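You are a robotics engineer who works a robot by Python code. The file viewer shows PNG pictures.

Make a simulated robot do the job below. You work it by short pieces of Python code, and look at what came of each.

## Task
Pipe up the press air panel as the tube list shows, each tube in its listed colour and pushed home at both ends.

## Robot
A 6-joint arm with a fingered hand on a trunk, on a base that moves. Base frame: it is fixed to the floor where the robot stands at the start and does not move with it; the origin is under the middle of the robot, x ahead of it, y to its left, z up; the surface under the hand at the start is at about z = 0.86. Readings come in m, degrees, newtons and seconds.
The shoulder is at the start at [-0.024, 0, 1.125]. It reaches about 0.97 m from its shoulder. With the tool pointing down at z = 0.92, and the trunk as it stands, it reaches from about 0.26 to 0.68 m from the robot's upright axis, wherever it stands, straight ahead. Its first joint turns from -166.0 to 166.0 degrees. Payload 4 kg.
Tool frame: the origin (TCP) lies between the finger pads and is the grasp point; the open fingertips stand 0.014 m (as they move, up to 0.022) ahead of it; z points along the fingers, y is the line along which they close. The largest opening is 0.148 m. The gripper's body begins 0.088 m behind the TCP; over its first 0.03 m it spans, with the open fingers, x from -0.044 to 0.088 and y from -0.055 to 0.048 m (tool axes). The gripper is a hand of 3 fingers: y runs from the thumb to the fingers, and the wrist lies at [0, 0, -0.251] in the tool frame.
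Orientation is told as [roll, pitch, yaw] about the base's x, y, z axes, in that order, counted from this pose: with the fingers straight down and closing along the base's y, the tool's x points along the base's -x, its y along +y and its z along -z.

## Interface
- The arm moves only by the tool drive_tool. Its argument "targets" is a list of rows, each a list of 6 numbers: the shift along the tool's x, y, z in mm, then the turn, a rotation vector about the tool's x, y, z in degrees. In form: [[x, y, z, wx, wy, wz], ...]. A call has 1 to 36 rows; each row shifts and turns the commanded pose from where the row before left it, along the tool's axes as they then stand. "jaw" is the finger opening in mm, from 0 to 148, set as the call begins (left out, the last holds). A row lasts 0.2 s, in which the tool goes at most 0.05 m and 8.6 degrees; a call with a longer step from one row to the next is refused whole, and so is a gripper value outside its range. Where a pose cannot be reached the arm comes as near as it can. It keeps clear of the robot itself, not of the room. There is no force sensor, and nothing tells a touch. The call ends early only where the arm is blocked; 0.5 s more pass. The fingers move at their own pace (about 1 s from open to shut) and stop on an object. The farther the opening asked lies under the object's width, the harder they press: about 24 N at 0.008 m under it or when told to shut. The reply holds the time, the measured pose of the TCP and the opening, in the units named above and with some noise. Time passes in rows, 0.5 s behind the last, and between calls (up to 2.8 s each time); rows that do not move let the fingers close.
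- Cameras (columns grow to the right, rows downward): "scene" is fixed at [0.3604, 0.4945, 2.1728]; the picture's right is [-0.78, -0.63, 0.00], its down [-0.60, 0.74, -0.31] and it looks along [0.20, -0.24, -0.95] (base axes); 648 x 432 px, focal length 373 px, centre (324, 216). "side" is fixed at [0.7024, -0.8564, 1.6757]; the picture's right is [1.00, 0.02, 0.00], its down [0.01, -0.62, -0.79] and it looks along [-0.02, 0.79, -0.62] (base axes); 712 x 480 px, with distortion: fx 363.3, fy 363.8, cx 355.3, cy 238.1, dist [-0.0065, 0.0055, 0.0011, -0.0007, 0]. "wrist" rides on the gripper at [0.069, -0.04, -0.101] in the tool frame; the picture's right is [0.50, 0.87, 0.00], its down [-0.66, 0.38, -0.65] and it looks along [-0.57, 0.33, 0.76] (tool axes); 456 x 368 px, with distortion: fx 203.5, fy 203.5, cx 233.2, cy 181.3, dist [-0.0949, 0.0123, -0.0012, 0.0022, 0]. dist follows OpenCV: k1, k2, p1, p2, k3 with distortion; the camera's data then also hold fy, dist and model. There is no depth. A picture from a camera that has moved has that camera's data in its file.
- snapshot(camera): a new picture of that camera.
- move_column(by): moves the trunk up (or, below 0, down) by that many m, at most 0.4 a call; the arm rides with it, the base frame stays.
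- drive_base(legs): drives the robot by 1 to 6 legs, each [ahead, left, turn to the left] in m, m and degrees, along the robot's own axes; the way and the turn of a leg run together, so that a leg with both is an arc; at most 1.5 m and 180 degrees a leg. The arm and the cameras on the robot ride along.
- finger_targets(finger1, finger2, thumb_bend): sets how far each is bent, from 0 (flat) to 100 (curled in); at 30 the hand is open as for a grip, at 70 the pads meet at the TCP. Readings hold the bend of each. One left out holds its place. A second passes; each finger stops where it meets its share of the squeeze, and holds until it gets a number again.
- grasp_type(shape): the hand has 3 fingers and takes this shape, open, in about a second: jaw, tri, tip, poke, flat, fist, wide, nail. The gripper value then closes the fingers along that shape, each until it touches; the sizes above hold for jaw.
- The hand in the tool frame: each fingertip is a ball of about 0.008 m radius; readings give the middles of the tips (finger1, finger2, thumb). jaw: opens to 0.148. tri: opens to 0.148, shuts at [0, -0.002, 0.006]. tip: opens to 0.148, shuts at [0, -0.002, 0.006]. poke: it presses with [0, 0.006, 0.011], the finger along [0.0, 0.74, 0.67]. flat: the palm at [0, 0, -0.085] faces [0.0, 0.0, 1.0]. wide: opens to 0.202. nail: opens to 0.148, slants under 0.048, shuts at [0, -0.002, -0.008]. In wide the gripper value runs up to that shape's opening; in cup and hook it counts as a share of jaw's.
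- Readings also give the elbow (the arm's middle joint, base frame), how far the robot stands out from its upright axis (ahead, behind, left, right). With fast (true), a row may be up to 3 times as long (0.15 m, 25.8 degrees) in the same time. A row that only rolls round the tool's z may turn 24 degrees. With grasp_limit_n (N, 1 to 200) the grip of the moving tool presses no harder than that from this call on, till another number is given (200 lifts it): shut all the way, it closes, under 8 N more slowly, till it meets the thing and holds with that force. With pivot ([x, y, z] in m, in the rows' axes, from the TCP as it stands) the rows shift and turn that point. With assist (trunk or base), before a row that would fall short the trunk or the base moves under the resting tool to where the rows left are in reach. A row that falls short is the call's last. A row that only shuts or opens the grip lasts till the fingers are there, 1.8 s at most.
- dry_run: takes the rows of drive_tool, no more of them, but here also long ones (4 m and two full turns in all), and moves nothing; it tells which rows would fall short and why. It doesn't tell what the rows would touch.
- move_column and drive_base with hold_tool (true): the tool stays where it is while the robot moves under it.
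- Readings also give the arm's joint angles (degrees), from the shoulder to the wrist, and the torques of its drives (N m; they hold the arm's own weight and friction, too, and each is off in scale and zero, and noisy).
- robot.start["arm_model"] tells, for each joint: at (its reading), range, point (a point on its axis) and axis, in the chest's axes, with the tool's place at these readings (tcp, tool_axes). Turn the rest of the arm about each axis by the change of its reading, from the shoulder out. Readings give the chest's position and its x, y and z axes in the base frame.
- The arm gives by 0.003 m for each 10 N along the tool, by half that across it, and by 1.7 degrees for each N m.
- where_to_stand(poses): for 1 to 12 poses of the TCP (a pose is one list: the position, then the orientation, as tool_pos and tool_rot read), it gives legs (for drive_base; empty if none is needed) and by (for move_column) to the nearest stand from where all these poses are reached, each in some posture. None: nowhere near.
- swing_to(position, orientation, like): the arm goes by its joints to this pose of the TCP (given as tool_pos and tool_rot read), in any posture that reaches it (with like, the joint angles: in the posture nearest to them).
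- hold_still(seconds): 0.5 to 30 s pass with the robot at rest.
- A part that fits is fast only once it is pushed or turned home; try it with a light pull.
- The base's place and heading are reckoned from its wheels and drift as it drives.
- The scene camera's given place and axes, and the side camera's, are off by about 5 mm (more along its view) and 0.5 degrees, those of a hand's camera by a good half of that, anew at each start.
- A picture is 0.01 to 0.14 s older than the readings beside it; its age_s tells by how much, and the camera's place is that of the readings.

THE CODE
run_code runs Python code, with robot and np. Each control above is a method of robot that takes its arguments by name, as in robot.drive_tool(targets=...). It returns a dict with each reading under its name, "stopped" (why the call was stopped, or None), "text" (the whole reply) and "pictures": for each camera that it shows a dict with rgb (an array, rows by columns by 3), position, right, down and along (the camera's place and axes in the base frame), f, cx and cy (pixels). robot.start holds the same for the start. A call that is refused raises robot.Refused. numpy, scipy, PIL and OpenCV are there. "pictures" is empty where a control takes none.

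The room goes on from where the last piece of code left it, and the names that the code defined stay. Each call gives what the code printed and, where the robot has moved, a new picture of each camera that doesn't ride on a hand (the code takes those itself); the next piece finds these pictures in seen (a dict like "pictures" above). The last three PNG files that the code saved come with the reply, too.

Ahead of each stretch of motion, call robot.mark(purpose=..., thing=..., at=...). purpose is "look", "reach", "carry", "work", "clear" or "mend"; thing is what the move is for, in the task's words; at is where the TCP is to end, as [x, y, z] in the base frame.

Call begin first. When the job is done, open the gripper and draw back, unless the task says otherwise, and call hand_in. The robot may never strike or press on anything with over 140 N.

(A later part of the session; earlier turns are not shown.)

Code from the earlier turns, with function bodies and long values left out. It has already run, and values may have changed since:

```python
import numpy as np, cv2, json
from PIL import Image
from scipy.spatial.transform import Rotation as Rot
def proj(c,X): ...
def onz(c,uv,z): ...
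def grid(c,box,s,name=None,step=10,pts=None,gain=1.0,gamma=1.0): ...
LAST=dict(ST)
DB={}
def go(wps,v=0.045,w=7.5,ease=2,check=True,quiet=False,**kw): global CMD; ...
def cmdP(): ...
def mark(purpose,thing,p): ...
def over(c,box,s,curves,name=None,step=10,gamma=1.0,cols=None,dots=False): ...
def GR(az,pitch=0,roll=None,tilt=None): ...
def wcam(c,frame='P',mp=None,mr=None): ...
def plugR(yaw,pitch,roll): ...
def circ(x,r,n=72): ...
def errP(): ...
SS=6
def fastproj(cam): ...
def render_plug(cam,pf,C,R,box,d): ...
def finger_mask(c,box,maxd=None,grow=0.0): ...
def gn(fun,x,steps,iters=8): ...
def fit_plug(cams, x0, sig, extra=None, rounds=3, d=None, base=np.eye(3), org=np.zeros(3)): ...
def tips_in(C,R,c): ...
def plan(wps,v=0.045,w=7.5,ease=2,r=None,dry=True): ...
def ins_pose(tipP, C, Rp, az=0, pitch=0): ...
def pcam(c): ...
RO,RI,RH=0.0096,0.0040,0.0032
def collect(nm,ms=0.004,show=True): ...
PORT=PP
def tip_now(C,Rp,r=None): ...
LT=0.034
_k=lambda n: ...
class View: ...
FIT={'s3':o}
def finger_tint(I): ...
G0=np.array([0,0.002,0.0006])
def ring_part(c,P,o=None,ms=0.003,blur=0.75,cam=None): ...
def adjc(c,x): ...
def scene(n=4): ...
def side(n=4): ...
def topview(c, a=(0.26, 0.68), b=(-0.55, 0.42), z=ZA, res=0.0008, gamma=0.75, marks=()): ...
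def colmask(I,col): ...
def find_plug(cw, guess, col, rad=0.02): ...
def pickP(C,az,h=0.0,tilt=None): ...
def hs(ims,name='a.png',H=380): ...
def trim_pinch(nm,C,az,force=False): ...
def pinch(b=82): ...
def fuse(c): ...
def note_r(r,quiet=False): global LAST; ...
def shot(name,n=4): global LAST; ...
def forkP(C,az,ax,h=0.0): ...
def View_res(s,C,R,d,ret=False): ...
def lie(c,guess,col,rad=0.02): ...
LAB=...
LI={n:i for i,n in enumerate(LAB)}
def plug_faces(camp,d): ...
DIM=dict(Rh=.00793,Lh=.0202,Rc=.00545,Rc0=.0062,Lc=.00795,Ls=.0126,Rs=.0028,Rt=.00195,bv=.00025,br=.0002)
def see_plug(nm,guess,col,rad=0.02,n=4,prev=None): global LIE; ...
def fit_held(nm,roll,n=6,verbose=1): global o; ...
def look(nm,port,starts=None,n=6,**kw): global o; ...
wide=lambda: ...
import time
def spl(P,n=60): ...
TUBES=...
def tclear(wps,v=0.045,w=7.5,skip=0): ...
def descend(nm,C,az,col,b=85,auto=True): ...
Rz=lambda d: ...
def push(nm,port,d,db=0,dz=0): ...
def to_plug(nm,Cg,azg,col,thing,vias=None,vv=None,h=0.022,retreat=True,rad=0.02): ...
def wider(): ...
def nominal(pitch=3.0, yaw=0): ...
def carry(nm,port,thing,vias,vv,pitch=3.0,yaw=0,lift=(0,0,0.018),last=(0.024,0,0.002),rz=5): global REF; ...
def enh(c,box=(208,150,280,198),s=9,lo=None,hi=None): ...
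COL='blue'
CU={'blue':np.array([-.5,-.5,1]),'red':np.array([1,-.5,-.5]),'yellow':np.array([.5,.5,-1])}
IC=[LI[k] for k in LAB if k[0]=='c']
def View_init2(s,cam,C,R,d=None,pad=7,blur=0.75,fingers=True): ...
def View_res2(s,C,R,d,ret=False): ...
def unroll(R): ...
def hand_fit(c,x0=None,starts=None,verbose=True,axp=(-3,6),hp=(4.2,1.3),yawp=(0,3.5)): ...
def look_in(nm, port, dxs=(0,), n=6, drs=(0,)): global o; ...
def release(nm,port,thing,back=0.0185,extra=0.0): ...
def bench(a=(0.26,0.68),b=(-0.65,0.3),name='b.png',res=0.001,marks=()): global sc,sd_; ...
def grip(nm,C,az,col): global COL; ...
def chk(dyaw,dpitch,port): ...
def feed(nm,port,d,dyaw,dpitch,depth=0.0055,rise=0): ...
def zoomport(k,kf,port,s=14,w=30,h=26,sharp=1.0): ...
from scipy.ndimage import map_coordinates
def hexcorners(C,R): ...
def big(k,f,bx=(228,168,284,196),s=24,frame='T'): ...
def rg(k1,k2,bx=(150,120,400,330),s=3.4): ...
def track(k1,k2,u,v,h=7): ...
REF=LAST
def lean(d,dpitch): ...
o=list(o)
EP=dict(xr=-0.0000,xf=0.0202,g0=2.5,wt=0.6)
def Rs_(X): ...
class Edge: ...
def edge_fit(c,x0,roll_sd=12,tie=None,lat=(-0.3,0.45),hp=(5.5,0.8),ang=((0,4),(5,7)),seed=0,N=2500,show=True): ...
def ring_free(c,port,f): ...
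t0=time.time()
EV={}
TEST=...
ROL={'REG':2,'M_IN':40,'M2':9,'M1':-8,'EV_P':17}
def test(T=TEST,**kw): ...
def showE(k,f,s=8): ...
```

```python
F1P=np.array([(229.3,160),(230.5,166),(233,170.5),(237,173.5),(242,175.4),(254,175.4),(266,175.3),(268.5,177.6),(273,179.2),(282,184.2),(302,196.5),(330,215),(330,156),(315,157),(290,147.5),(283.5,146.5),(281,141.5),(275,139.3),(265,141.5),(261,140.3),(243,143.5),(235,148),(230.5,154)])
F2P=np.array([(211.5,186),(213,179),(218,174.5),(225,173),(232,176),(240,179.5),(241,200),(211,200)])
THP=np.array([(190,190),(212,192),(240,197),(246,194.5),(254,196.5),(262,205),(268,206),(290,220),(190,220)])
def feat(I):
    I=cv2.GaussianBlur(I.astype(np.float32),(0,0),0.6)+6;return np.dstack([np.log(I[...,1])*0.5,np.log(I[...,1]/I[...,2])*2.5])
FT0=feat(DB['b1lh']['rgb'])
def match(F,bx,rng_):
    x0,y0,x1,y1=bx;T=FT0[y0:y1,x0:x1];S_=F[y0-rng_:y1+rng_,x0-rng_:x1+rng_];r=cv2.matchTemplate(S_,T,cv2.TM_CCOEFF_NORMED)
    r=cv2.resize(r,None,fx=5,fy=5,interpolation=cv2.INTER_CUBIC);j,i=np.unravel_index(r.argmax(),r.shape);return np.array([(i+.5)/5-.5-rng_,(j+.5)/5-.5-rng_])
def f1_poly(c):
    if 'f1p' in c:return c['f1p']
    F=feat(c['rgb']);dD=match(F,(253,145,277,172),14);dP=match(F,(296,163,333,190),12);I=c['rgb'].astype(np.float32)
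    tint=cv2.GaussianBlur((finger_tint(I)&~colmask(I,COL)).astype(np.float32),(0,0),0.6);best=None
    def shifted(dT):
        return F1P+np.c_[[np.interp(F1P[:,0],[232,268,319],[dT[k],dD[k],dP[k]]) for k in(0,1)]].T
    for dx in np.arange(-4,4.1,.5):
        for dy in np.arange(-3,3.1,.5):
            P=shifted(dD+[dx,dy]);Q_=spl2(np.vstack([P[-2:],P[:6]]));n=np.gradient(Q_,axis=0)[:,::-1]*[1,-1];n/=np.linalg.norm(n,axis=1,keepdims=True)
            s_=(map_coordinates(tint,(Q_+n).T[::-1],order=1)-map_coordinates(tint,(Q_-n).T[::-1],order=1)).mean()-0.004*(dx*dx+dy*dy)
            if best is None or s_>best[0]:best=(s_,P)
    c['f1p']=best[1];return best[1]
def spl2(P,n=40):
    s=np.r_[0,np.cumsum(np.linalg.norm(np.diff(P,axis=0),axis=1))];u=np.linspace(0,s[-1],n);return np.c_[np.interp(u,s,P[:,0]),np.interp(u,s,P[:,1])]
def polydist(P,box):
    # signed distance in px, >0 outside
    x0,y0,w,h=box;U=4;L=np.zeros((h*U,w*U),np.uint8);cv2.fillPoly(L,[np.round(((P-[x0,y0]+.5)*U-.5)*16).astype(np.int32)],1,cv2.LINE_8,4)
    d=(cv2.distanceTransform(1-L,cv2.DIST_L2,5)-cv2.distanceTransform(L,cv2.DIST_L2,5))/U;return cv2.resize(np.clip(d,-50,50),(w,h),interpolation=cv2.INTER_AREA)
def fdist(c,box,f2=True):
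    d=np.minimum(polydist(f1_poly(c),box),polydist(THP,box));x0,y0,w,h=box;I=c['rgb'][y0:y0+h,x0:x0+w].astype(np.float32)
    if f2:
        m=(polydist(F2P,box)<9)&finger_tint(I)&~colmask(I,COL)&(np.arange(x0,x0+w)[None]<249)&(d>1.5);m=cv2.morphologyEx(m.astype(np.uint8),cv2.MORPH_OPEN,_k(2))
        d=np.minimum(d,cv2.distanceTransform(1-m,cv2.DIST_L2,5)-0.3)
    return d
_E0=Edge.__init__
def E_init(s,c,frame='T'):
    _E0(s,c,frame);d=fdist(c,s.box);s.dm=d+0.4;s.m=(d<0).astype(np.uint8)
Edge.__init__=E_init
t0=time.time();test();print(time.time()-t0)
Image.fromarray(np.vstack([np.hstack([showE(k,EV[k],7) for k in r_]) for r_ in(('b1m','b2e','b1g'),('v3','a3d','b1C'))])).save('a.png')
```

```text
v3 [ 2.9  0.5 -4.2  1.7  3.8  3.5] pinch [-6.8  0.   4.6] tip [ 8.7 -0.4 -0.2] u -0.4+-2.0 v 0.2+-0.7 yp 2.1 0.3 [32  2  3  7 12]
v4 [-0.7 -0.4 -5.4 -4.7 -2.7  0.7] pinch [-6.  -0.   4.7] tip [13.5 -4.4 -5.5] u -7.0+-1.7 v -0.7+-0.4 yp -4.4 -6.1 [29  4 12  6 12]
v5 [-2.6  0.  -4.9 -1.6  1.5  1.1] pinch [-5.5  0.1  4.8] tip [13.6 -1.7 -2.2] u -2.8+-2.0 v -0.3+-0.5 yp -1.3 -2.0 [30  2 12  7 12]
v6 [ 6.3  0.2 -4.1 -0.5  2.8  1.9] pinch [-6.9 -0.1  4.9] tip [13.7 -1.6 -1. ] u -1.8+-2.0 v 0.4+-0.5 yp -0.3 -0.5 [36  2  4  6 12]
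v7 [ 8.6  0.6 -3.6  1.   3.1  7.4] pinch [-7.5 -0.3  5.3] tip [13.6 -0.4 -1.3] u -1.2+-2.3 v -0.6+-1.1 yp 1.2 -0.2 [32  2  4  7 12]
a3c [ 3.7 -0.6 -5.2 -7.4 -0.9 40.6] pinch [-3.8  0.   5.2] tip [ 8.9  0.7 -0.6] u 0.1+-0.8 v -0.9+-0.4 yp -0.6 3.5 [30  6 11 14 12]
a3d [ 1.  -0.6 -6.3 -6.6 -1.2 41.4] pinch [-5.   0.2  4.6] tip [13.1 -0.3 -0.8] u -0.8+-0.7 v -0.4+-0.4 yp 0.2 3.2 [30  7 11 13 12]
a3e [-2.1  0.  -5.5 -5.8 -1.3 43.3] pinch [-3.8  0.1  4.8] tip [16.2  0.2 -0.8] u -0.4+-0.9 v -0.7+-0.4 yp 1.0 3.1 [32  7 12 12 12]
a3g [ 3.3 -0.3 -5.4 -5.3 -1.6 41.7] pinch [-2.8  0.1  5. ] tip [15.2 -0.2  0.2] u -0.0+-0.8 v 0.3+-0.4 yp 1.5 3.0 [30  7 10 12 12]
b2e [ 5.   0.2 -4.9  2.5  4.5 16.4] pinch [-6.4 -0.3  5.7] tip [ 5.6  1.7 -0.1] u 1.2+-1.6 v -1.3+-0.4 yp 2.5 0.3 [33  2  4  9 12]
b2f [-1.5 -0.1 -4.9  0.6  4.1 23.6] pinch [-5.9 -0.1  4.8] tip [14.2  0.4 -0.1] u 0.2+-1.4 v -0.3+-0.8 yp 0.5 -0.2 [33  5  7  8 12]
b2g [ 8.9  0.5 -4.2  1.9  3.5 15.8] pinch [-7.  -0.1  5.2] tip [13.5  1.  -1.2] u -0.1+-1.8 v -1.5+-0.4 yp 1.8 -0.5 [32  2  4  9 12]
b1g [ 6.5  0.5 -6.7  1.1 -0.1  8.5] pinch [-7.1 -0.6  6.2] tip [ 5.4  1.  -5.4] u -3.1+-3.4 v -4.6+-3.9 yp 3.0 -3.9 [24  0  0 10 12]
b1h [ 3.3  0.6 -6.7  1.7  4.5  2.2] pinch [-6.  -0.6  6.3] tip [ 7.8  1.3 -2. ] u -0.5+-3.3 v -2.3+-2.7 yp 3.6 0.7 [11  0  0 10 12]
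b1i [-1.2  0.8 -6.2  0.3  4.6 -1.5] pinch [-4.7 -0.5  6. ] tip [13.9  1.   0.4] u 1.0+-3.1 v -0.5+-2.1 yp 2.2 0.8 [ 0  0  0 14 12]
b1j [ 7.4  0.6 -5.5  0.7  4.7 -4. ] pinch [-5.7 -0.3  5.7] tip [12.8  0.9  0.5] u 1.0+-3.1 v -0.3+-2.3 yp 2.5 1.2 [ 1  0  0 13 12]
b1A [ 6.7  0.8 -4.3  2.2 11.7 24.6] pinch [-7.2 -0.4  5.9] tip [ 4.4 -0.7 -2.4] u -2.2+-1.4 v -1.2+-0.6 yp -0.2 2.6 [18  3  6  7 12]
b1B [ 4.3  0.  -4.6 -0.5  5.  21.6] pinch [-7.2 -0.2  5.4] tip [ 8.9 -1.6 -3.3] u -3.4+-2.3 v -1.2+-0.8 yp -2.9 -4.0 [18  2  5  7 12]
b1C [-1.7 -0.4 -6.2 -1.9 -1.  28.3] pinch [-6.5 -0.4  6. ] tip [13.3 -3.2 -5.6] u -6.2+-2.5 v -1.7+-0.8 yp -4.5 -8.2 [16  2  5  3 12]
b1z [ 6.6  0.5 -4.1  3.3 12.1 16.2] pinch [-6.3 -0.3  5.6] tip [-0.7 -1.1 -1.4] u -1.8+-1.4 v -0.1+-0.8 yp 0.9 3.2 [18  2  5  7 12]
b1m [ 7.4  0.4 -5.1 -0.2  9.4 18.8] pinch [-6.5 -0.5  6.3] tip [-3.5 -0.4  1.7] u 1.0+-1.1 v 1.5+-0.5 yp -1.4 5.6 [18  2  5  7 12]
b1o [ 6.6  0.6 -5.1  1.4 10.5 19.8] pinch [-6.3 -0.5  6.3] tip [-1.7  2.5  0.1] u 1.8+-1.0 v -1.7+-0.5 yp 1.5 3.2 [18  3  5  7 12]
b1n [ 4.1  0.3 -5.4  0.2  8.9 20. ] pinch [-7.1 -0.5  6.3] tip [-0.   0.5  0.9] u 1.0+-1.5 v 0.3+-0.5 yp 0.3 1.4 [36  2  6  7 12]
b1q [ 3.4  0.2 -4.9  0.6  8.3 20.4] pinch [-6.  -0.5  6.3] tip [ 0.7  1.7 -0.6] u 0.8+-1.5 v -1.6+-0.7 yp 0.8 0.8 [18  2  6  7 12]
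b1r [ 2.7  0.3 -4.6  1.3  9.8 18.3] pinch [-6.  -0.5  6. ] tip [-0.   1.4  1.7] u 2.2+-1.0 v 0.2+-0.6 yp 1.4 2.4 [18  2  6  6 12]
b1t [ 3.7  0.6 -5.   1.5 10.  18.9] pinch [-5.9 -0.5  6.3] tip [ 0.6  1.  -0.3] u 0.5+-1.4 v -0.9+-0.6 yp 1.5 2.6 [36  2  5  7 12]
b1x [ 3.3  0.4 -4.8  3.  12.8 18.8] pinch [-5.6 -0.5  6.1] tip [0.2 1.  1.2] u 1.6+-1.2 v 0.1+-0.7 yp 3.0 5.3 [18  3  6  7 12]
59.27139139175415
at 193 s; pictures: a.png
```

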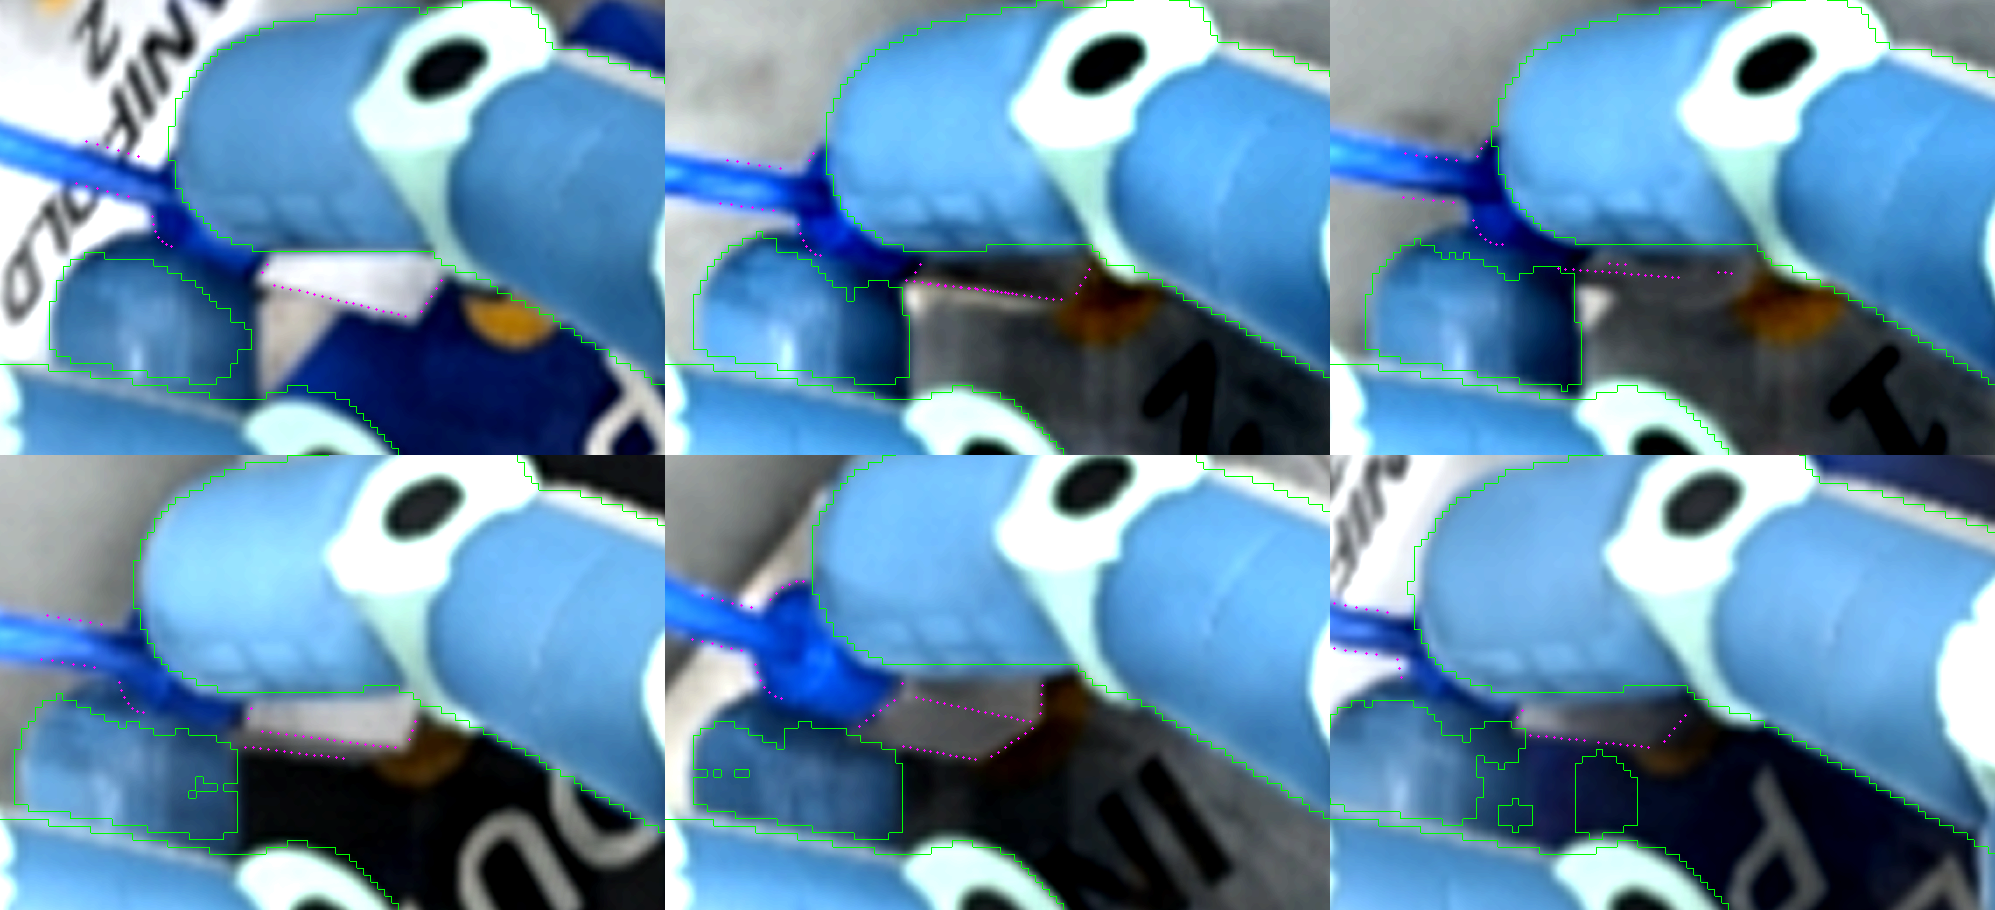

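```python
def pinched(c):return c['r'].get('bend',[0])[0]>66
def View_init3(s,cam,C,R,d=None,pad=7,blur=0.75,fingers=True):
    if not('src' in cam and pinched(cam['src'])):return View_init2(s,cam,C,R,d,pad,blur,fingers)
    s.cam=cam;s.pf=fastproj(cam);s.blur=blur;d=d or DIM
    F=plug_faces(R.T@(cam['position']-C),d);uv=s.pf(np.vstack([f[1] for f in F])@R.T+C)
    lo=np.floor(uv.min(0)).astype(int)-pad;hi=np.ceil(uv.max(0)).astype(int)+pad
    s.box=(lo[0],lo[1],hi[0]-lo[0],hi[1]-lo[1]);img=cam['rgb'][lo[1]:hi[1],lo[0]:hi[0]];I=s.img=img.astype(np.float32)
    A=render_plug(cam,s.pf,C,R,s.box,d);sil=(A[...,0]<0.9).astype(np.uint8)
    src=cam['src']
    if 'fd' not in src:src['fd']=fdist(src,(170,100,190,130))
    fd=src['fd'][lo[1]-100:hi[1]-100,lo[0]-170:hi[0]-170];m=(fd<1.3).astype(np.uint8)
    notend=cv2.dilate(((A[...,LI['tr']]+A[...,LI['tf']])>0).astype(np.uint8),_k(2))==0
    stem=cv2.dilate((A[...,[LI['s%d'%i] for i in range(5)]].sum(2)>0.5).astype(np.uint8),_k(3))>0
    hexs=cv2.dilate((A[...,[LI[k] for k in LAB if k[0] in 'hbe' and k!='bg']].sum(2)>0.5).astype(np.uint8),_k(3))>0
    s.use=(cv2.dilate(sil,_k(3))>0)&notend&(m==0)&~(stem&~hexs)
    s.bg=cv2.inpaint(np.ascontiguousarray(img),cv2.dilate(sil,_k(1))|m,2,cv2.INPAINT_NS).astype(np.float32)
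    s.ch=I@CU[COL];s.u2=(cv2.dilate((A[...,IC].sum(2)>0.1).astype(np.uint8),_k(6))>0)&notend&(m==0)&(I.max(2)>45)&(np.arange(lo[0],hi[0])[None]<s.pf(C[None])[0,0]+2)&(polydist(F2P,s.box)>1)
    cm=colmask(I,COL)&s.u2;s.k0=np.percentile(s.ch[cm],70) if cm.sum()>5 else 70.
View.__init__=View_init3
_wcam0=wcam
def wcam(c,frame='P',mp=None,mr=None):
    t=_wcam0(c,frame,mp,mr);t['src']=c;return t
_ring_part0=ring_part
def ring_part(c,P,o=None,ms=0.003,blur=0.8,cam=None):
    if not pinched(c):return _ring_part0(c,P,o,ms,0.75,cam)
    cam=cam or wcam(c);pf=fastproj(cam);H,Wd=cam['rgb'].shape[:2]
    uo=pf(P+circ(0,RO+ms+0.001,40));lo=np.maximum(np.floor(uo.min(0)).astype(int)-2,1);hi=np.minimum(np.ceil(uo.max(0)).astype(int)+2,[Wd-1,H-1])
    img=cam['rgb'][lo[1]:hi[1],lo[0]:hi[0]].astype(np.float32);box=(lo[0],lo[1],*(hi-lo));h,w=img.shape[:2]
    use=np.minimum(polydist(f1_poly(c),box),polydist(THP,box))>1.6
    if o is not None:
        t=wcam(c,'T');use&=cv2.dilate((render_plug(t,fastproj(t),o[3],o[4],box,DIM)[...,0]<0.7).astype(np.uint8),_k(1))==0
    L0=np.zeros((h,w),np.uint8);cv2.fillPoly(L0,[np.round(pf(P+circ(0,RO+0.003,40))-lo).astype(np.int32)],1);use&=L0>0
    L0[:]=0;cv2.fillPoly(L0,[np.round(pf(P+circ(0,0.0052,40))-lo).astype(np.int32)],1);use&=L0==0
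    Y=np.dstack([(img[...,0]+img[...,1])/2-img[...,2],img[...,0]*0.6])
    def A_(x):
        L=np.zeros((h*SS,w*SS),np.uint8);Pc=P+[0,x[0]*1e-3,x[1]*1e-3]
        cv2.fillPoly(L,[np.round(((pf(Pc+circ(0,RO,48))-lo+.5)*SS-.5)*16).astype(np.int32)],1,cv2.LINE_8,4)
        a=cv2.GaussianBlur(cv2.resize(L.astype(np.float32),(w,h),interpolation=cv2.INTER_AREA),(0,0),blur);return np.dstack([1-a,a])
    if use.sum()<10:return dict(x=np.zeros(2),area=0,con=0,P=P)
    def fun(x,ret=False):
        M=A_(x)[use];Yu=Y[use];col=np.linalg.solve(M.T@M+1e-2*np.eye(2),M.T@Yu)
        if ret:return col,M[:,1].sum()
        r=(Yu-M@col)/3;return np.r_[(r/np.sqrt(np.sqrt(1+r*r/2))).ravel(),np.array(x)/0.7]
    g=np.linspace(-ms,ms,7)*1e3
    _,i,j=min((np.sum(fun(np.array([i,j]))**2),i,j) for i in g for j in g)
    x,c_,r=gn(fun,[i,j],[.2,.2]);col,ar=fun(x,True)
    return dict(x=x,area=ar,con=col[1,0]-col[0,0],P=P+[0,x[0]*1e-3,x[1]*1e-3])
def hfit(c,x0,ds=(-4,0,4),drs=(0,),lat=(-0.2,0.5),hp=(5.3,1.0),verbose=0):
    t=wcam(c,'T');G=np.mean(c['r']['fingertips'][:2],0);B=GR(0).T;out=[]
    def extra(C,R):
        v=(G*[0.5,1,1]-C)@unroll(R)*1e3
        return 3*np.array([(v[1]-lat[0])/lat[1],np.degrees(np.arcsin(R[0,0]))/6,(v[2]-hp[0])/hp[1],(v[0]+5)/5])
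    for d in ds:
        for dr in drs:
            x,c_,Vs,(C,R)=fit_plug([t],np.array(x0)+[0,0,0,d,d,dr],[8,3,8,30,30,40],extra=extra,rounds=3,base=B,org=G0);out.append([c_,x,Vs,C,R])
    if verbose:
        for q in sorted(out,key=lambda q:q[0])[:verbose]:print('  %.3f'%q[0],np.round(q[1],1))
    b=min(out,key=lambda q:q[0]);near=[q for q in out if q[0]<b[0]*1.04 and abs(q[1][5]-b[1][5])<6];x=np.mean([q[1] for q in near],0)
    return [b[0],x,b[2],G0+B@x[:3]*1e-3,B@plugR(*x[3:6])],np.ptp([q[1][3]+q[1][4] for q in out])/2
t0=time.time();HV={}
for k,pt_ in TEST:
    g=(np.mean(DB[k]['r']['fingertips'][:2],0)-G0)@GR(0).T*1e3;x0=EV[k][1].copy();x0[3:]=FIT[k][1][3:5].tolist()+[ROL[pt_]]
    f,sp=hfit(DB[k],x0);HV[k]=f;rg_=ring_part(DB[k],PORT[pt_],f);t,yw,pt=tip_now(f[3],f[4],DB[k]['r']);e=(t-rg_['P'])*1e3;G=np.mean(DB[k]['r']['fingertips'][:2],0)
    print(k,'%.2f'%f[0],np.round(f[1],1),'pinch',np.round((G-f[3])@unroll(f[4])*1e3,1),'ring',np.round(rg_['x'],1),'%d/%d'%(rg_['area'],rg_['con']),'tip-ring',np.round(e,1),'u %.1f v %.1f'%((e[1]+e[2])/1.414,(e[2]-e[1])/1.414),'yp %.1f %.1f sp %.1f'%(yw,pt,sp))
print(time.time()-t0)
```

```text
v3 0.36 [ 2.6  0.3 -3.9  2.2  3.1  0.6] pinch [-6.5  0.5  4.2] ring [-0.3  0.4] 64/14 tip-ring [ 8.4 -0.  -0.7] u -0.5 v -0.5 yp 2.6 -0.4 sp 2.4
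v4 0.48 [-0.6 -0.2 -5.1 -2.8 -1.3 -0.8] pinch [-6.1  0.1  4.5] ring [ 0.4 -0.2] 49/10 tip-ring [13.9 -3.5 -4.2] u -5.4 v -0.5 yp -2.5 -4.8 sp 3.6
v5 0.39 [-2.5  0.  -4.8 -1.5  1.  -0.9] pinch [-5.6  0.3  4.6] ring [-0.1 -0.4] 38/10 tip-ring [13.6 -1.6 -2.1] u -2.6 v -0.3 yp -1.2 -2.6 sp 3.1
v6 0.36 [ 6.2 -0.2 -4.1 -2.9 -1.7 -1.2] pinch [-7.2  0.3  4.3] ring [-0.4  0. ] 46/11 tip-ring [13.4 -3.  -3.6] u -4.7 v -0.5 yp -2.7 -5.0 sp 6.6
v7 0.37 [ 8.7  0.2 -3.5  0.2  2.8  0.5] pinch [-7.7  0.2  5.1] ring [-0.5 -0.1] 38/13 tip-ring [13.7 -0.8 -1.2] u -1.4 v -0.3 yp 0.5 -0.5 sp 3.0
a3c 0.36 [ 4.1 -0.8 -5.5 -8.  -0.9 40.8] pinch [-4.2 -0.   5.5] ring [ 1.4 -0.3] 67/14 tip-ring [ 9.4 -1.2 -0.5] u -1.2 v 0.5 yp -1.2 3.6 sp 0.5
a3d 0.35 [ 0.9 -0.7 -6.2 -7.1 -1.5 40.7] pinch [-5.   0.3  4.5] ring [1.4 0.5] 56/9 tip-ring [13.1 -2.1 -1.4] u -2.5 v 0.5 yp -0.4 2.8 sp 5.3
a3e 0.33 [-1.9 -0.4 -5.8 -8.1 -3.  36.1] pinch [-4.3  0.8  5. ] ring [1.6 0.1] 34/11 tip-ring [16.6 -3.2 -2.2] u -3.8 v 0.7 yp -1.4 1.4 sp 2.8
a3g 0.37 [ 3.6 -0.7 -5.6 -9.4 -5.5 37.1] pinch [-3.5  0.2  5. ] ring [0.4 0.6] 47/7 tip-ring [15.5 -3.4 -2.9] u -4.5 v 0.4 yp -2.7 -1.0 sp 4.5
b2e 0.39 [ 4.9 -0.1 -4.7 -0.3  3.7  9.3] pinch [-6.4 -0.5  5.4] ring [-0.4  0.4] 72/21 tip-ring [ 5.6  0.1 -0.7] u -0.5 v -0.6 yp -0.3 -0.5 sp 1.8
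b2f 0.52 [-1.2 -0.4 -5.4 -1.1  1.7 10.5] pinch [-6.5 -0.1  5.1] ring [0.1 0.3] 46/11 tip-ring [14.5 -1.1 -2.4] u -2.5 v -1.0 yp -1.2 -2.6 sp 4.4
b2g 0.34 [ 9.1 -0.  -3.9 -0.9  2.   8.5] pinch [-7.3  0.2  4.7] ring [-1.  -0.4] 40/11 tip-ring [13.6 -0.1 -1.3] u -1.1 v -0.9 yp -1.0 -2.0 sp 1.0
b1g 0.31 [  6.    0.5  -5.8   2.1   9.  -19.4] pinch [-5.7 -0.7  6.4] ring [1.1 0.9] 72/25 tip-ring [ 4.9  0.5 -0.1] u 0.3 v -0.4 yp 4.0 5.2 sp 1.2
b1h 0.40 [ 2.8  0.4 -6.2  1.3  7.4 -7.8] pinch [-5.3 -0.7  6. ] ring [ 0.2 -0.2] 63/18 tip-ring [7.4 0.6 0.5] u 0.7 v -0.1 yp 3.1 3.6 sp 3.4
b1i 0.44 [-1.1  0.6 -6.4 -2.   3.6 -9.3] pinch [-4.9 -0.1  6.1] ring [0.4 0.9] 34/11 tip-ring [14.1 -1.  -1.3] u -1.6 v -0.2 yp -0.2 -0.2 sp 2.3
b1j 0.32 [ 7.5  0.6 -5.4  0.8  4.2 -8.4] pinch [-5.9 -0.   5.6] ring [-1.1 -0.7] 29/11 tip-ring [12.9  2.1  0.9] u 2.1 v -0.9 yp 2.7 0.7 sp 1.7
b1A 0.44 [ 6.2  0.4 -4.2  3.  12.8 18. ] pinch [-6.7  0.   5.8] ring [ 0.4 -0.4] 73/40 tip-ring [ 3.8 -0.9 -1.1] u -1.4 v -0.2 yp 0.6 3.8 sp 3.5
b1B 0.57 [ 3.7  0.  -4.6  2.1  9.5 17.5] pinch [-6.2 -0.   5.9] ring [0.6 0.2] 58/27 tip-ring [ 8.5 -0.7 -0.8] u -1.0 v -0.1 yp -0.3 0.5 sp 3.3
b1C 0.54 [-1.  -0.4 -6.3 -1.2  1.4 14.1] pinch [-6.9 -0.8  6.4] ring [0. 0.] 51/15 tip-ring [14.1 -2.8 -4.5] u -5.1 v -1.2 yp -3.7 -5.9 sp 1.8
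b1z 0.41 [ 7.   0.3 -4.3  4.2 13.4 17.4] pinch [-6.5 -0.1  6.1] ring [-0.3 -0.4] 67/50 tip-ring [-0.5 -0.6 -0.5] u -0.8 v 0.1 yp 1.7 4.5 sp 4.0
b1m 0.42 [ 7.6 -0.2 -5.1 -0.6  9.4 19. ] pinch [-6.7 -0.   6.4] ring [ 0.3 -0.3] 42/67 tip-ring [-3.3 -1.5  2. ] u 0.4 v 2.5 yp -1.7 5.6 sp 0.4
b1o 0.40 [ 6.7  0.4 -4.9  0.8 11.  17.8] pinch [-6.4 -0.4  6.2] ring [1.  0.1] 73/58 tip-ring [-1.6  0.9  0.4] u 0.9 v -0.3 yp 0.8 3.7 sp 0.8
b1n 0.49 [ 4.1  0.2 -5.1  0.9 10.2 18.6] pinch [-7.  -0.4  6.3] ring [-0.  -0.1] 70/46 tip-ring [0.  0.8 2.1] u 2.0 v 0.9 yp 1.1 2.7 sp 1.1
b1q 0.47 [ 3.6  0.2 -4.9  0.4  8.6 18.3] pinch [-6.1 -0.8  6.3] ring [1.  0.2] 80/47 tip-ring [ 0.8  0.5 -0.5] u -0.0 v -0.7 yp 0.5 1.1 sp 2.2
b1r 0.46 [ 3.3  0.2 -4.7  1.7 10.8 18. ] pinch [-6.4 -0.6  6.3] ring [0.5 0.8] 84/47 tip-ring [0.5 1.  1.2] u 1.6 v 0.2 yp 1.8 3.3 sp 2.6
b1t 0.45 [ 3.7  0.4 -4.6  1.2 10.4 18.2] pinch [-5.9 -0.4  6.1] ring [ 0.2 -0.3] 76/49 tip-ring [0.6 0.4 0.5] u 0.6 v 0.0 yp 1.2 2.9 sp 0.4
b1x 0.45 [ 3.3  0.2 -4.7  3.6 13.5 16. ] pinch [-5.6 -0.7  6.1] ring [-0.2  0.1] 83/44 tip-ring [0.2 1.3 1.5] u 2.0 v 0.1 yp 3.6 6.0 sp 1.4
41.9413800239563
at 193 s; pictures: none, as the robot has not moved
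```

```python
def overlay(c,f,Pr):
    cw=wcam(c);tl=wcam(c,'T');F=plug_faces(f[4].T@(tl['position']-f[3]),DIM);pf=fastproj(tl)
    cv=[pf(np.vstack([Pn,Pn[:1]])@f[4].T+f[3]) for n_,Pn in F if (n_[0]=='h' and n_!='hr') or n_=='cr']+[pf(circ(LT,0.003,20)@f[4].T+f[3])]
    bx=(214,156,294,198);c2=dict(cw);I=cw['rgb'].astype(np.float32);sub=I[170:196,236:284];lo,hi=np.percentile(sub,1)*0.7,np.percentile(sub,96);c2['rgb']=np.clip((I-lo)/(hi-lo)*225,0,255).astype(np.uint8)
    im=over(c2,bx,10,cv+[proj(cw,Pr+circ(0,RO,40)),proj(cw,Pr+circ(0,RH,20))],None,0,cols=[(255,0,255)]*len(cv)+[(0,255,0)]*2)
    return np.hstack([im,grid(c2,bx,10,None,0)])
def look2(nm,port,x0=None,ds=(-4,0,4),drs=(0,),keep=0.0,n=12,verbose=0):
    global o
    c=shot(nm,n);G=np.mean(c['r']['fingertips'][:2],0);x0=o[1] if x0 is None else x0
    f,sp=hfit(c,x0,ds,drs,verbose=verbose);raw=f[1].copy()
    if keep:
        x=keep*np.array(o[1])+(1-keep)*f[1];B=GR(0).T;f=[f[0],x,f[2],G0+B@x[:3]*1e-3,B@plugR(*x[3:6])]
    o=FIT[nm]=f;rg_=ring_part(c,PORT[port],f);ok=rg_['area']>14 and rg_['con']>7;Pr=rg_['P'] if ok else PORT[port]
    t,yw,pt=tip_now(f[3],f[4]);e=(t-Pr)*1e3
    print(nm,'%.2f'%f[0],np.round(raw,1),'sp %.1f'%sp,'pinch',np.round((G-f[3])@unroll(f[4])*1e3,1),'ring',np.round(rg_['x'],1),'%d/%d'%(rg_['area'],rg_['con']),'| tip-ring',np.round(e,1),'u %.1f v %.1f'%((e[1]+e[2])/1.414,(e[2]-e[1])/1.414),'yaw %.1f pitch %.1f'%(yw,pt),'| tips',np.round(np.array(LAST['fingertips'][:2])*1e3,1).tolist(),'err',np.round(errP()*1e3,1))
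    return e,yw,pt,overlay(c,f,Pr)
TUBES['t1']=spl([(0.604,0.079,0.942),(0.55,0.082,0.925),(0.495,0.11,0.895),(0.478,0.16,0.885),(0.495,0.215,0.895),(0.55,0.237,0.925),(0.604,0.239,0.942)])
COL='blue'
res=to_plug('b2h',(0.478,-0.376),-95,'blue','blue tube from MANIFOLD 2, free plug',vias=[(np.array([0.53,-0.11,1.085]),GR(-25)),(np.array([0.48,-0.29,0.99]),GR(-75))])
```

```text
tubes {} of 18
n 18 maxerr 0.0 qmin [-35.  12.   0.  86. -38.  33.   6.] qmax [ -6.  42.   0. 106.  -7.  45.  95.] dq [3. 5. 0. 5. 4. 4. 8.]
clear mm: {'finger-mid': (12, 0), 'hand-top': (20, 0), 'finger-table': (24, 17)}
t 196.6 stop None P [ 0.4781 -0.3653  0.8939] err [-0.9 -1.4  0.3] q [-6.3, 41.6, 0.0, 86.7, -38.8, 40.5, 96.1]
b2h lie [ 478.4 -375.8  867.4  -92.     1.    32.4] cost 0.57 tips [[4.4, 18.8, 26.7], [3.5, -23.9, 27.2]] err [-2.1 -2.   0.6]
at 197 s; pictures: scene, side, a.png
```

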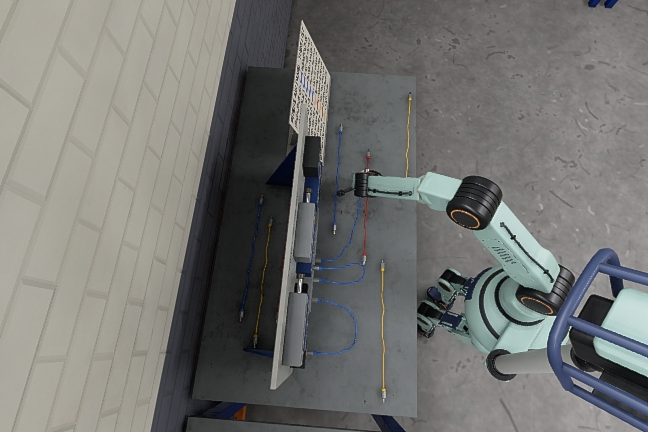

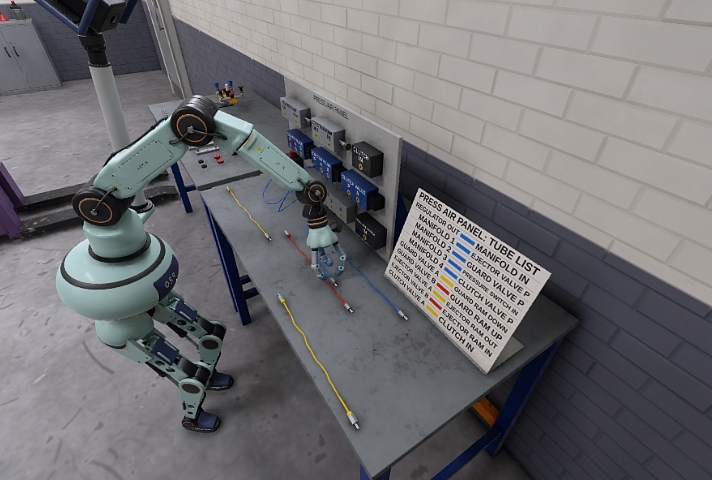

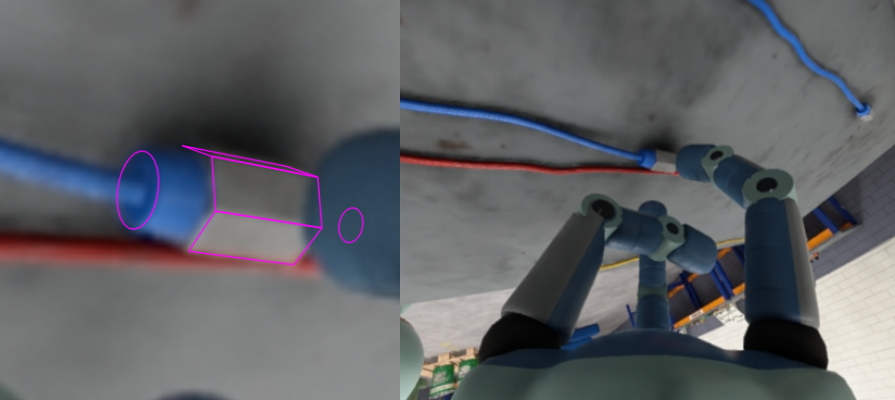

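```python
cw=wcam(DB['b2h']);m=colmask(cw['rgb'],'red');pts=[]
for u in range(170,252,8):
    v=np.nonzero(m[135:170,u])[0]
    if len(v):pts.append((u,v.mean()+135))
for z in(0.8628,0.866):print(z,np.round(onz(cw,np.array(pts),z)[:,:2]*1e3,1).tolist())
print(res)
sc=scene(10);sd_=side(10)
hs([topview(c_,a=(0.42,0.54),b=(-0.55,-0.25),z=0.8635,res=0.0004) for c_ in(sc,sd_)]+[topview(cw,a=(0.42,0.54),b=(-0.42,-0.25),z=0.8635,res=0.0004)],H=300)
```

```text
0.8628 [[460.9, -335.9], [461.9, -341.4], [462.4, -347.3], [462.5, -353.6], [463.0, -359.9], [463.1, -366.7], [463.8, -373.6], [462.8, -381.5], [462.9, -389.4], [463.1, -397.7]]
0.866 [[463.8, -334.6], [464.7, -340.0], [465.2, -345.7], [465.3, -351.7], [465.8, -357.9], [465.9, -364.5], [466.5, -371.1], [465.6, -378.8], [465.7, -386.5], [465.8, -394.5]]
(array([ 0.4787, -0.3755,  0.8678]), np.float64(-92.04286983855442))
at 197 s; pictures: a.png
```

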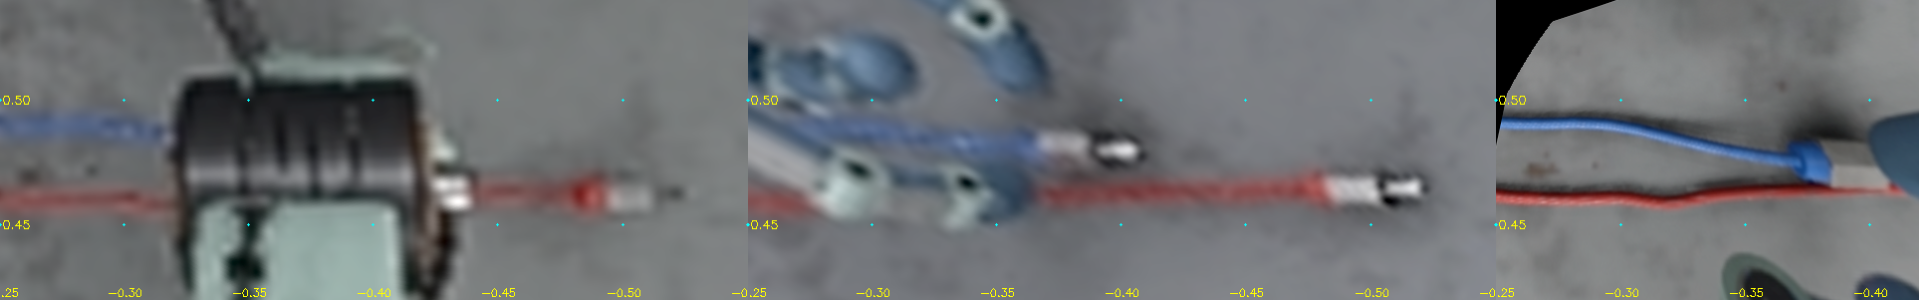

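```python
C,az=res;pt,Rt=pickP(C,az);e=errP()*[1,1,0];pt=pt-e
wps=[(pt+[0.001,0,0.0045],Rt),(pt+[0.009,0,0.003],Rt),(pt+[0.0255,0,0.002],Rt),(pt+[0.017,0,0.0],Rt)]
mark('reach','blue tube from MANIFOLD 2, free plug',pt+[0.017,0,0])
go(wps,v=[0.012,0.008,0.008,0.005],ease=1,quiet=True)
C,az,im=see_plug('b2i',(0.494,-0.372),'blue');hs([im,DB['b2i']['rgb']],H=400)
```

```text
b2i lie [ 490.  -373.5  867.8  -88.4    0.6   35.2] cost 0.35 tips [[4.4, 26.6, 4.4], [3.0, -16.1, 4.9]] err [-2.8 -2.2  0.3]
at 199 s; pictures: scene, side, a.png
```

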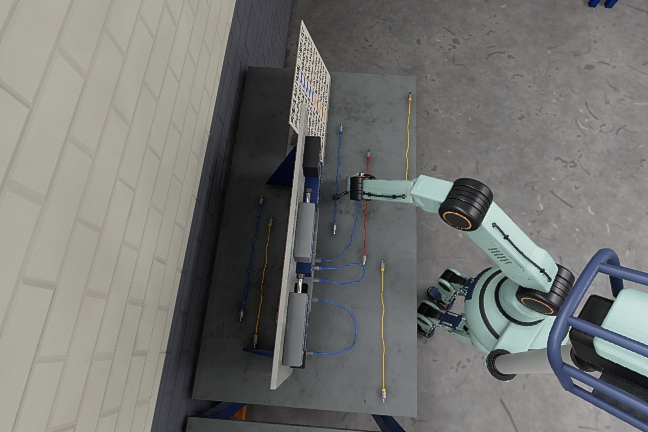

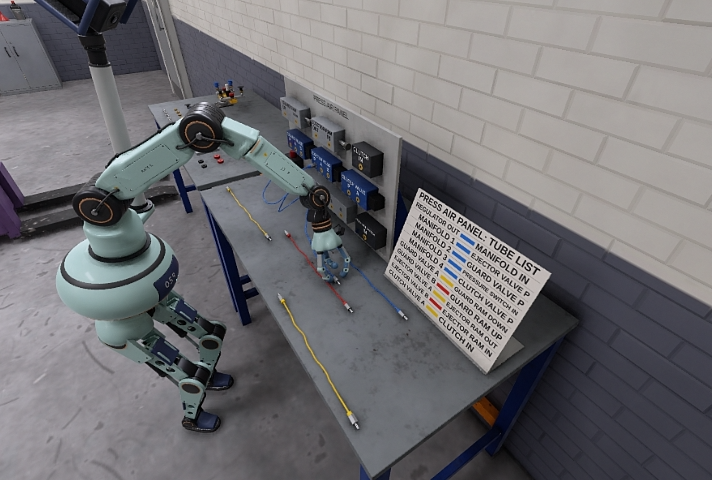

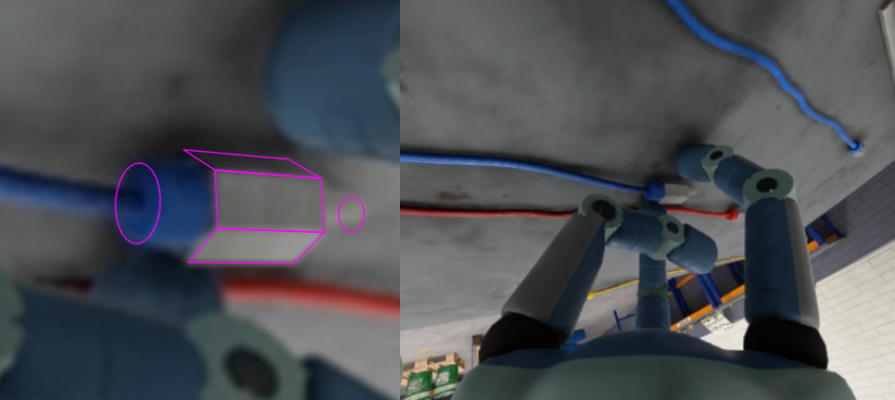

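```python
def grip_here(nm,C,az,col,off=(0,0,0)):
    global COL
    COL=col;ims=[];g=lambda:C[:2]-0.004*np.array([np.cos(np.radians(az)),np.sin(np.radians(az))])
    if trim_pinch('',C+off,az):C,az,im=see_plug(nm,g(),col,prev=LIE);ims.append(im)
    tp=tips_in(C,plugR(az,0,0),{'r':LAST})[:2].mean(0)
    if not(-0.3<tp[0]<3.2 and abs(tp[1])<2.4 and 2.6<tp[2]<5.8):print('not placed',tp);hs(ims,H=300);return False
    return pinch_fit(nm,ims)
def pinch_fit(nm,ims=[]):
    global o
    t=pinch(85);c=shot(nm+'h',10);g=(np.mean(LAST['fingertips'][:2],0)-G0)@GR(0).T*1e3
    o,sp=hfit(c,[g[0]+5.5,0.2,g[2]-5,0,3,LIE[5]-4],ds=(-3,1),drs=(-12,0,10),verbose=3);FIT[nm+'h']=o
    print('pinch at',np.round((np.mean(LAST['fingertips'][:2],0)-o[3])@unroll(o[4])*1e3,1),np.round(o[1],1))
    hs(ims+[overlay(c,o,np.array([0,0,5.]))],H=300);return (t[0,0]-t[1,0])/2>9.6 and abs(t[0,1]-t[1,1])<3
def grip(nm,C,az,col):
    global COL
    COL=col;C,az,ims=descend(nm,C,az,col)
    tp=tips_in(C,plugR(az,0,0),{'r':LAST})[:2].mean(0)
    if not(-0.3<tp[0]<3.2 and abs(tp[1])<2.4 and 2.6<tp[2]<5.8):print('not placed',tp);hs(ims,H=300);return False
    return pinch_fit(nm,ims)
print(grip_here('b2j',C,az,'blue'))
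```

```text
trim mm [-5.9  2.2  0. ] deg 3.7
b2j lie [ 488.9 -373.6  867.6  -88.2    0.6   37.9] cost 0.41 tips [[0.5, 23.0, 5.2], [1.5, -19.7, 5.6]] err [-2.2 -1.7  1. ]
pinch [[11.6, 0.5, 1.2], [-10.4, 2.3, -0.5]] [71.0, 71.0, 100.0] dz 1.5
  0.411 [ 5.3 -0.2 -5.2 -6.3 -3.4 25.2]
  0.411 [ 5.6 -0.3 -5.3 -4.9 -1.2 23.2]
  0.415 [ 5.6 -0.3 -5.5 -6.1 -3.3 29.2]
pinch at [-6.3  0.3  5.1] [ 5.5 -0.2 -5.2 -4.4 -1.  25.9]
True
at 201 s; pictures: scene, side, a.png
```

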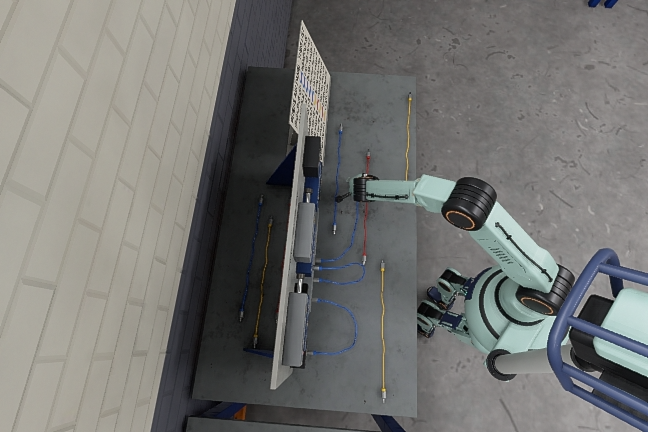

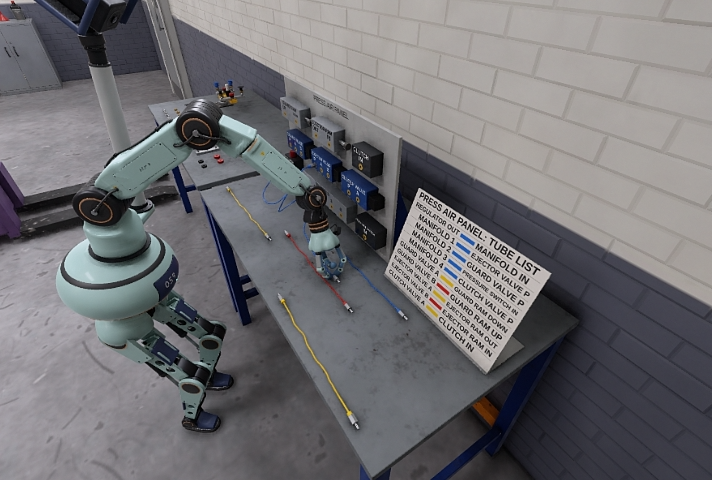

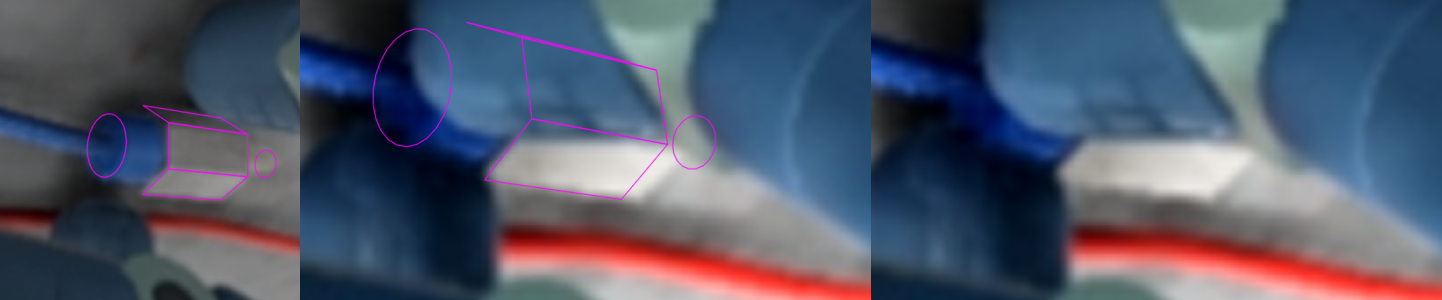

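```python
TUBES['t2']=spl([(0.604,0.014,0.942),(0.54,0.02,0.92),(0.475,0.005,0.91),(0.45,-0.02,0.95),(0.49,-0.02,1.015),(0.55,-0.006,1.052),(0.604,-0.003,1.062)])
e0=np.array([-0.0010,-0.0010,0.0002])
def carry(nm,port,thing,vias,vv,pitch=3.0,yaw=0,lift=(0,0,0.018),last=(0.024,0,0.002),rz=0,stand=0.008,hp=None):
    global REF,o
    x=np.array(o[1]);x[3]=yaw;x[4]=pitch;x[1]=0.2;B=GR(0).T;Cn,Rn=G0+B@x[:3]*1e-3,B@plugR(*x[3:6])
    pi_,Ri=ins_pose(PORT[port]-[stand,0,0],Cn,Rn,pitch=max(0,pitch-6.5) if hp is None else hp);p,R=cmdP()
    wps=[(p+lift,R)]+vias+[(pi_-e0-last,Rz(rz)@Ri),(pi_-e0,Ri)];v=[0.014]+vv+[0.035,0.012]
    tclear(wps,v)
    if not plan(wps,v):return
    mark('carry',thing,pi_);go(wps,v);e,yw,pt,i2=look2(nm,port,x0=x+[0.8,0,0,0,0,0],ds=(-5,0,5),drs=(-10,0,10),verbose=4);REF=LAST
    hs([i2],H=380);collect(nm);return e,yw,pt
res=carry('b2k','GV_P','blue tube, second plug to GUARD VALVE P',[(np.array([0.49,-0.30,0.955]),GR(-65)),(np.array([0.50,-0.14,1.08]),GR(-25)),(np.array([0.515,0.0,1.118]),GR(-3)),(np.array([0.535,0.13,1.095]),GR(3))],[0.035,0.04,0.035,0.03],pitch=7.0,yaw=2,last=(0.022,0.008,-0.002),rz=2)
```

```text
tubes {} of 25
n 25 maxerr 0.0 qmin [-58.   5.   0.  83. -40.  27.  11.] qmax [ -7.  43.   0. 111. -11.  49.  92.] dq [ 4.  5.  0.  6.  5.  4. 10.]
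clear mm: {'finger-table': (5, 0), 'finger-mid': (26, 24)}
t 206.1 stop None P [0.583  0.2053 1.0667] err [-1.  -2.8 -0.9] q [-57.4, 28.1, 0.0, 83.6, -18.9, 48.6, 34.4]
  0.280 [ 7.2  0.5 -4.9  2.9  9.8 40.7]
  0.282 [ 7.   0.6 -4.8  1.9  8.8 39.4]
  0.283 [ 6.9  0.6 -4.8  2.4  9.1 40.6]
  0.283 [ 7.2  0.4 -5.   1.3  8.  40.3]
b2k 0.28 [ 7.1  0.5 -4.9  1.9  8.7 40. ] sp 3.0 pinch [-6.9 -0.5  5.9] ring [-0.8 -0.4] 39/71 | tip-ring [-4.3 -1.2  0.4] u -0.5 v 1.1 yaw -0.3 pitch 2.2 | tips [[10.1, 0.6, 1.3], [-10.4, 2.3, -0.5]] err [-0.1 -3.  -1. ]
b2k REG [-0.   1.3] vis 1.01 cost 0.59 con 26 dist 0.241
b2k M_IN [1.9 1.4] vis 1.03 cost 0.19 con 18 dist 0.311
b2k GR_UP [-0.8  0.4] vis 0.57 cost 0.67 con 59 dist 0.130
at 206 s; pictures: scene, side, a.png
```

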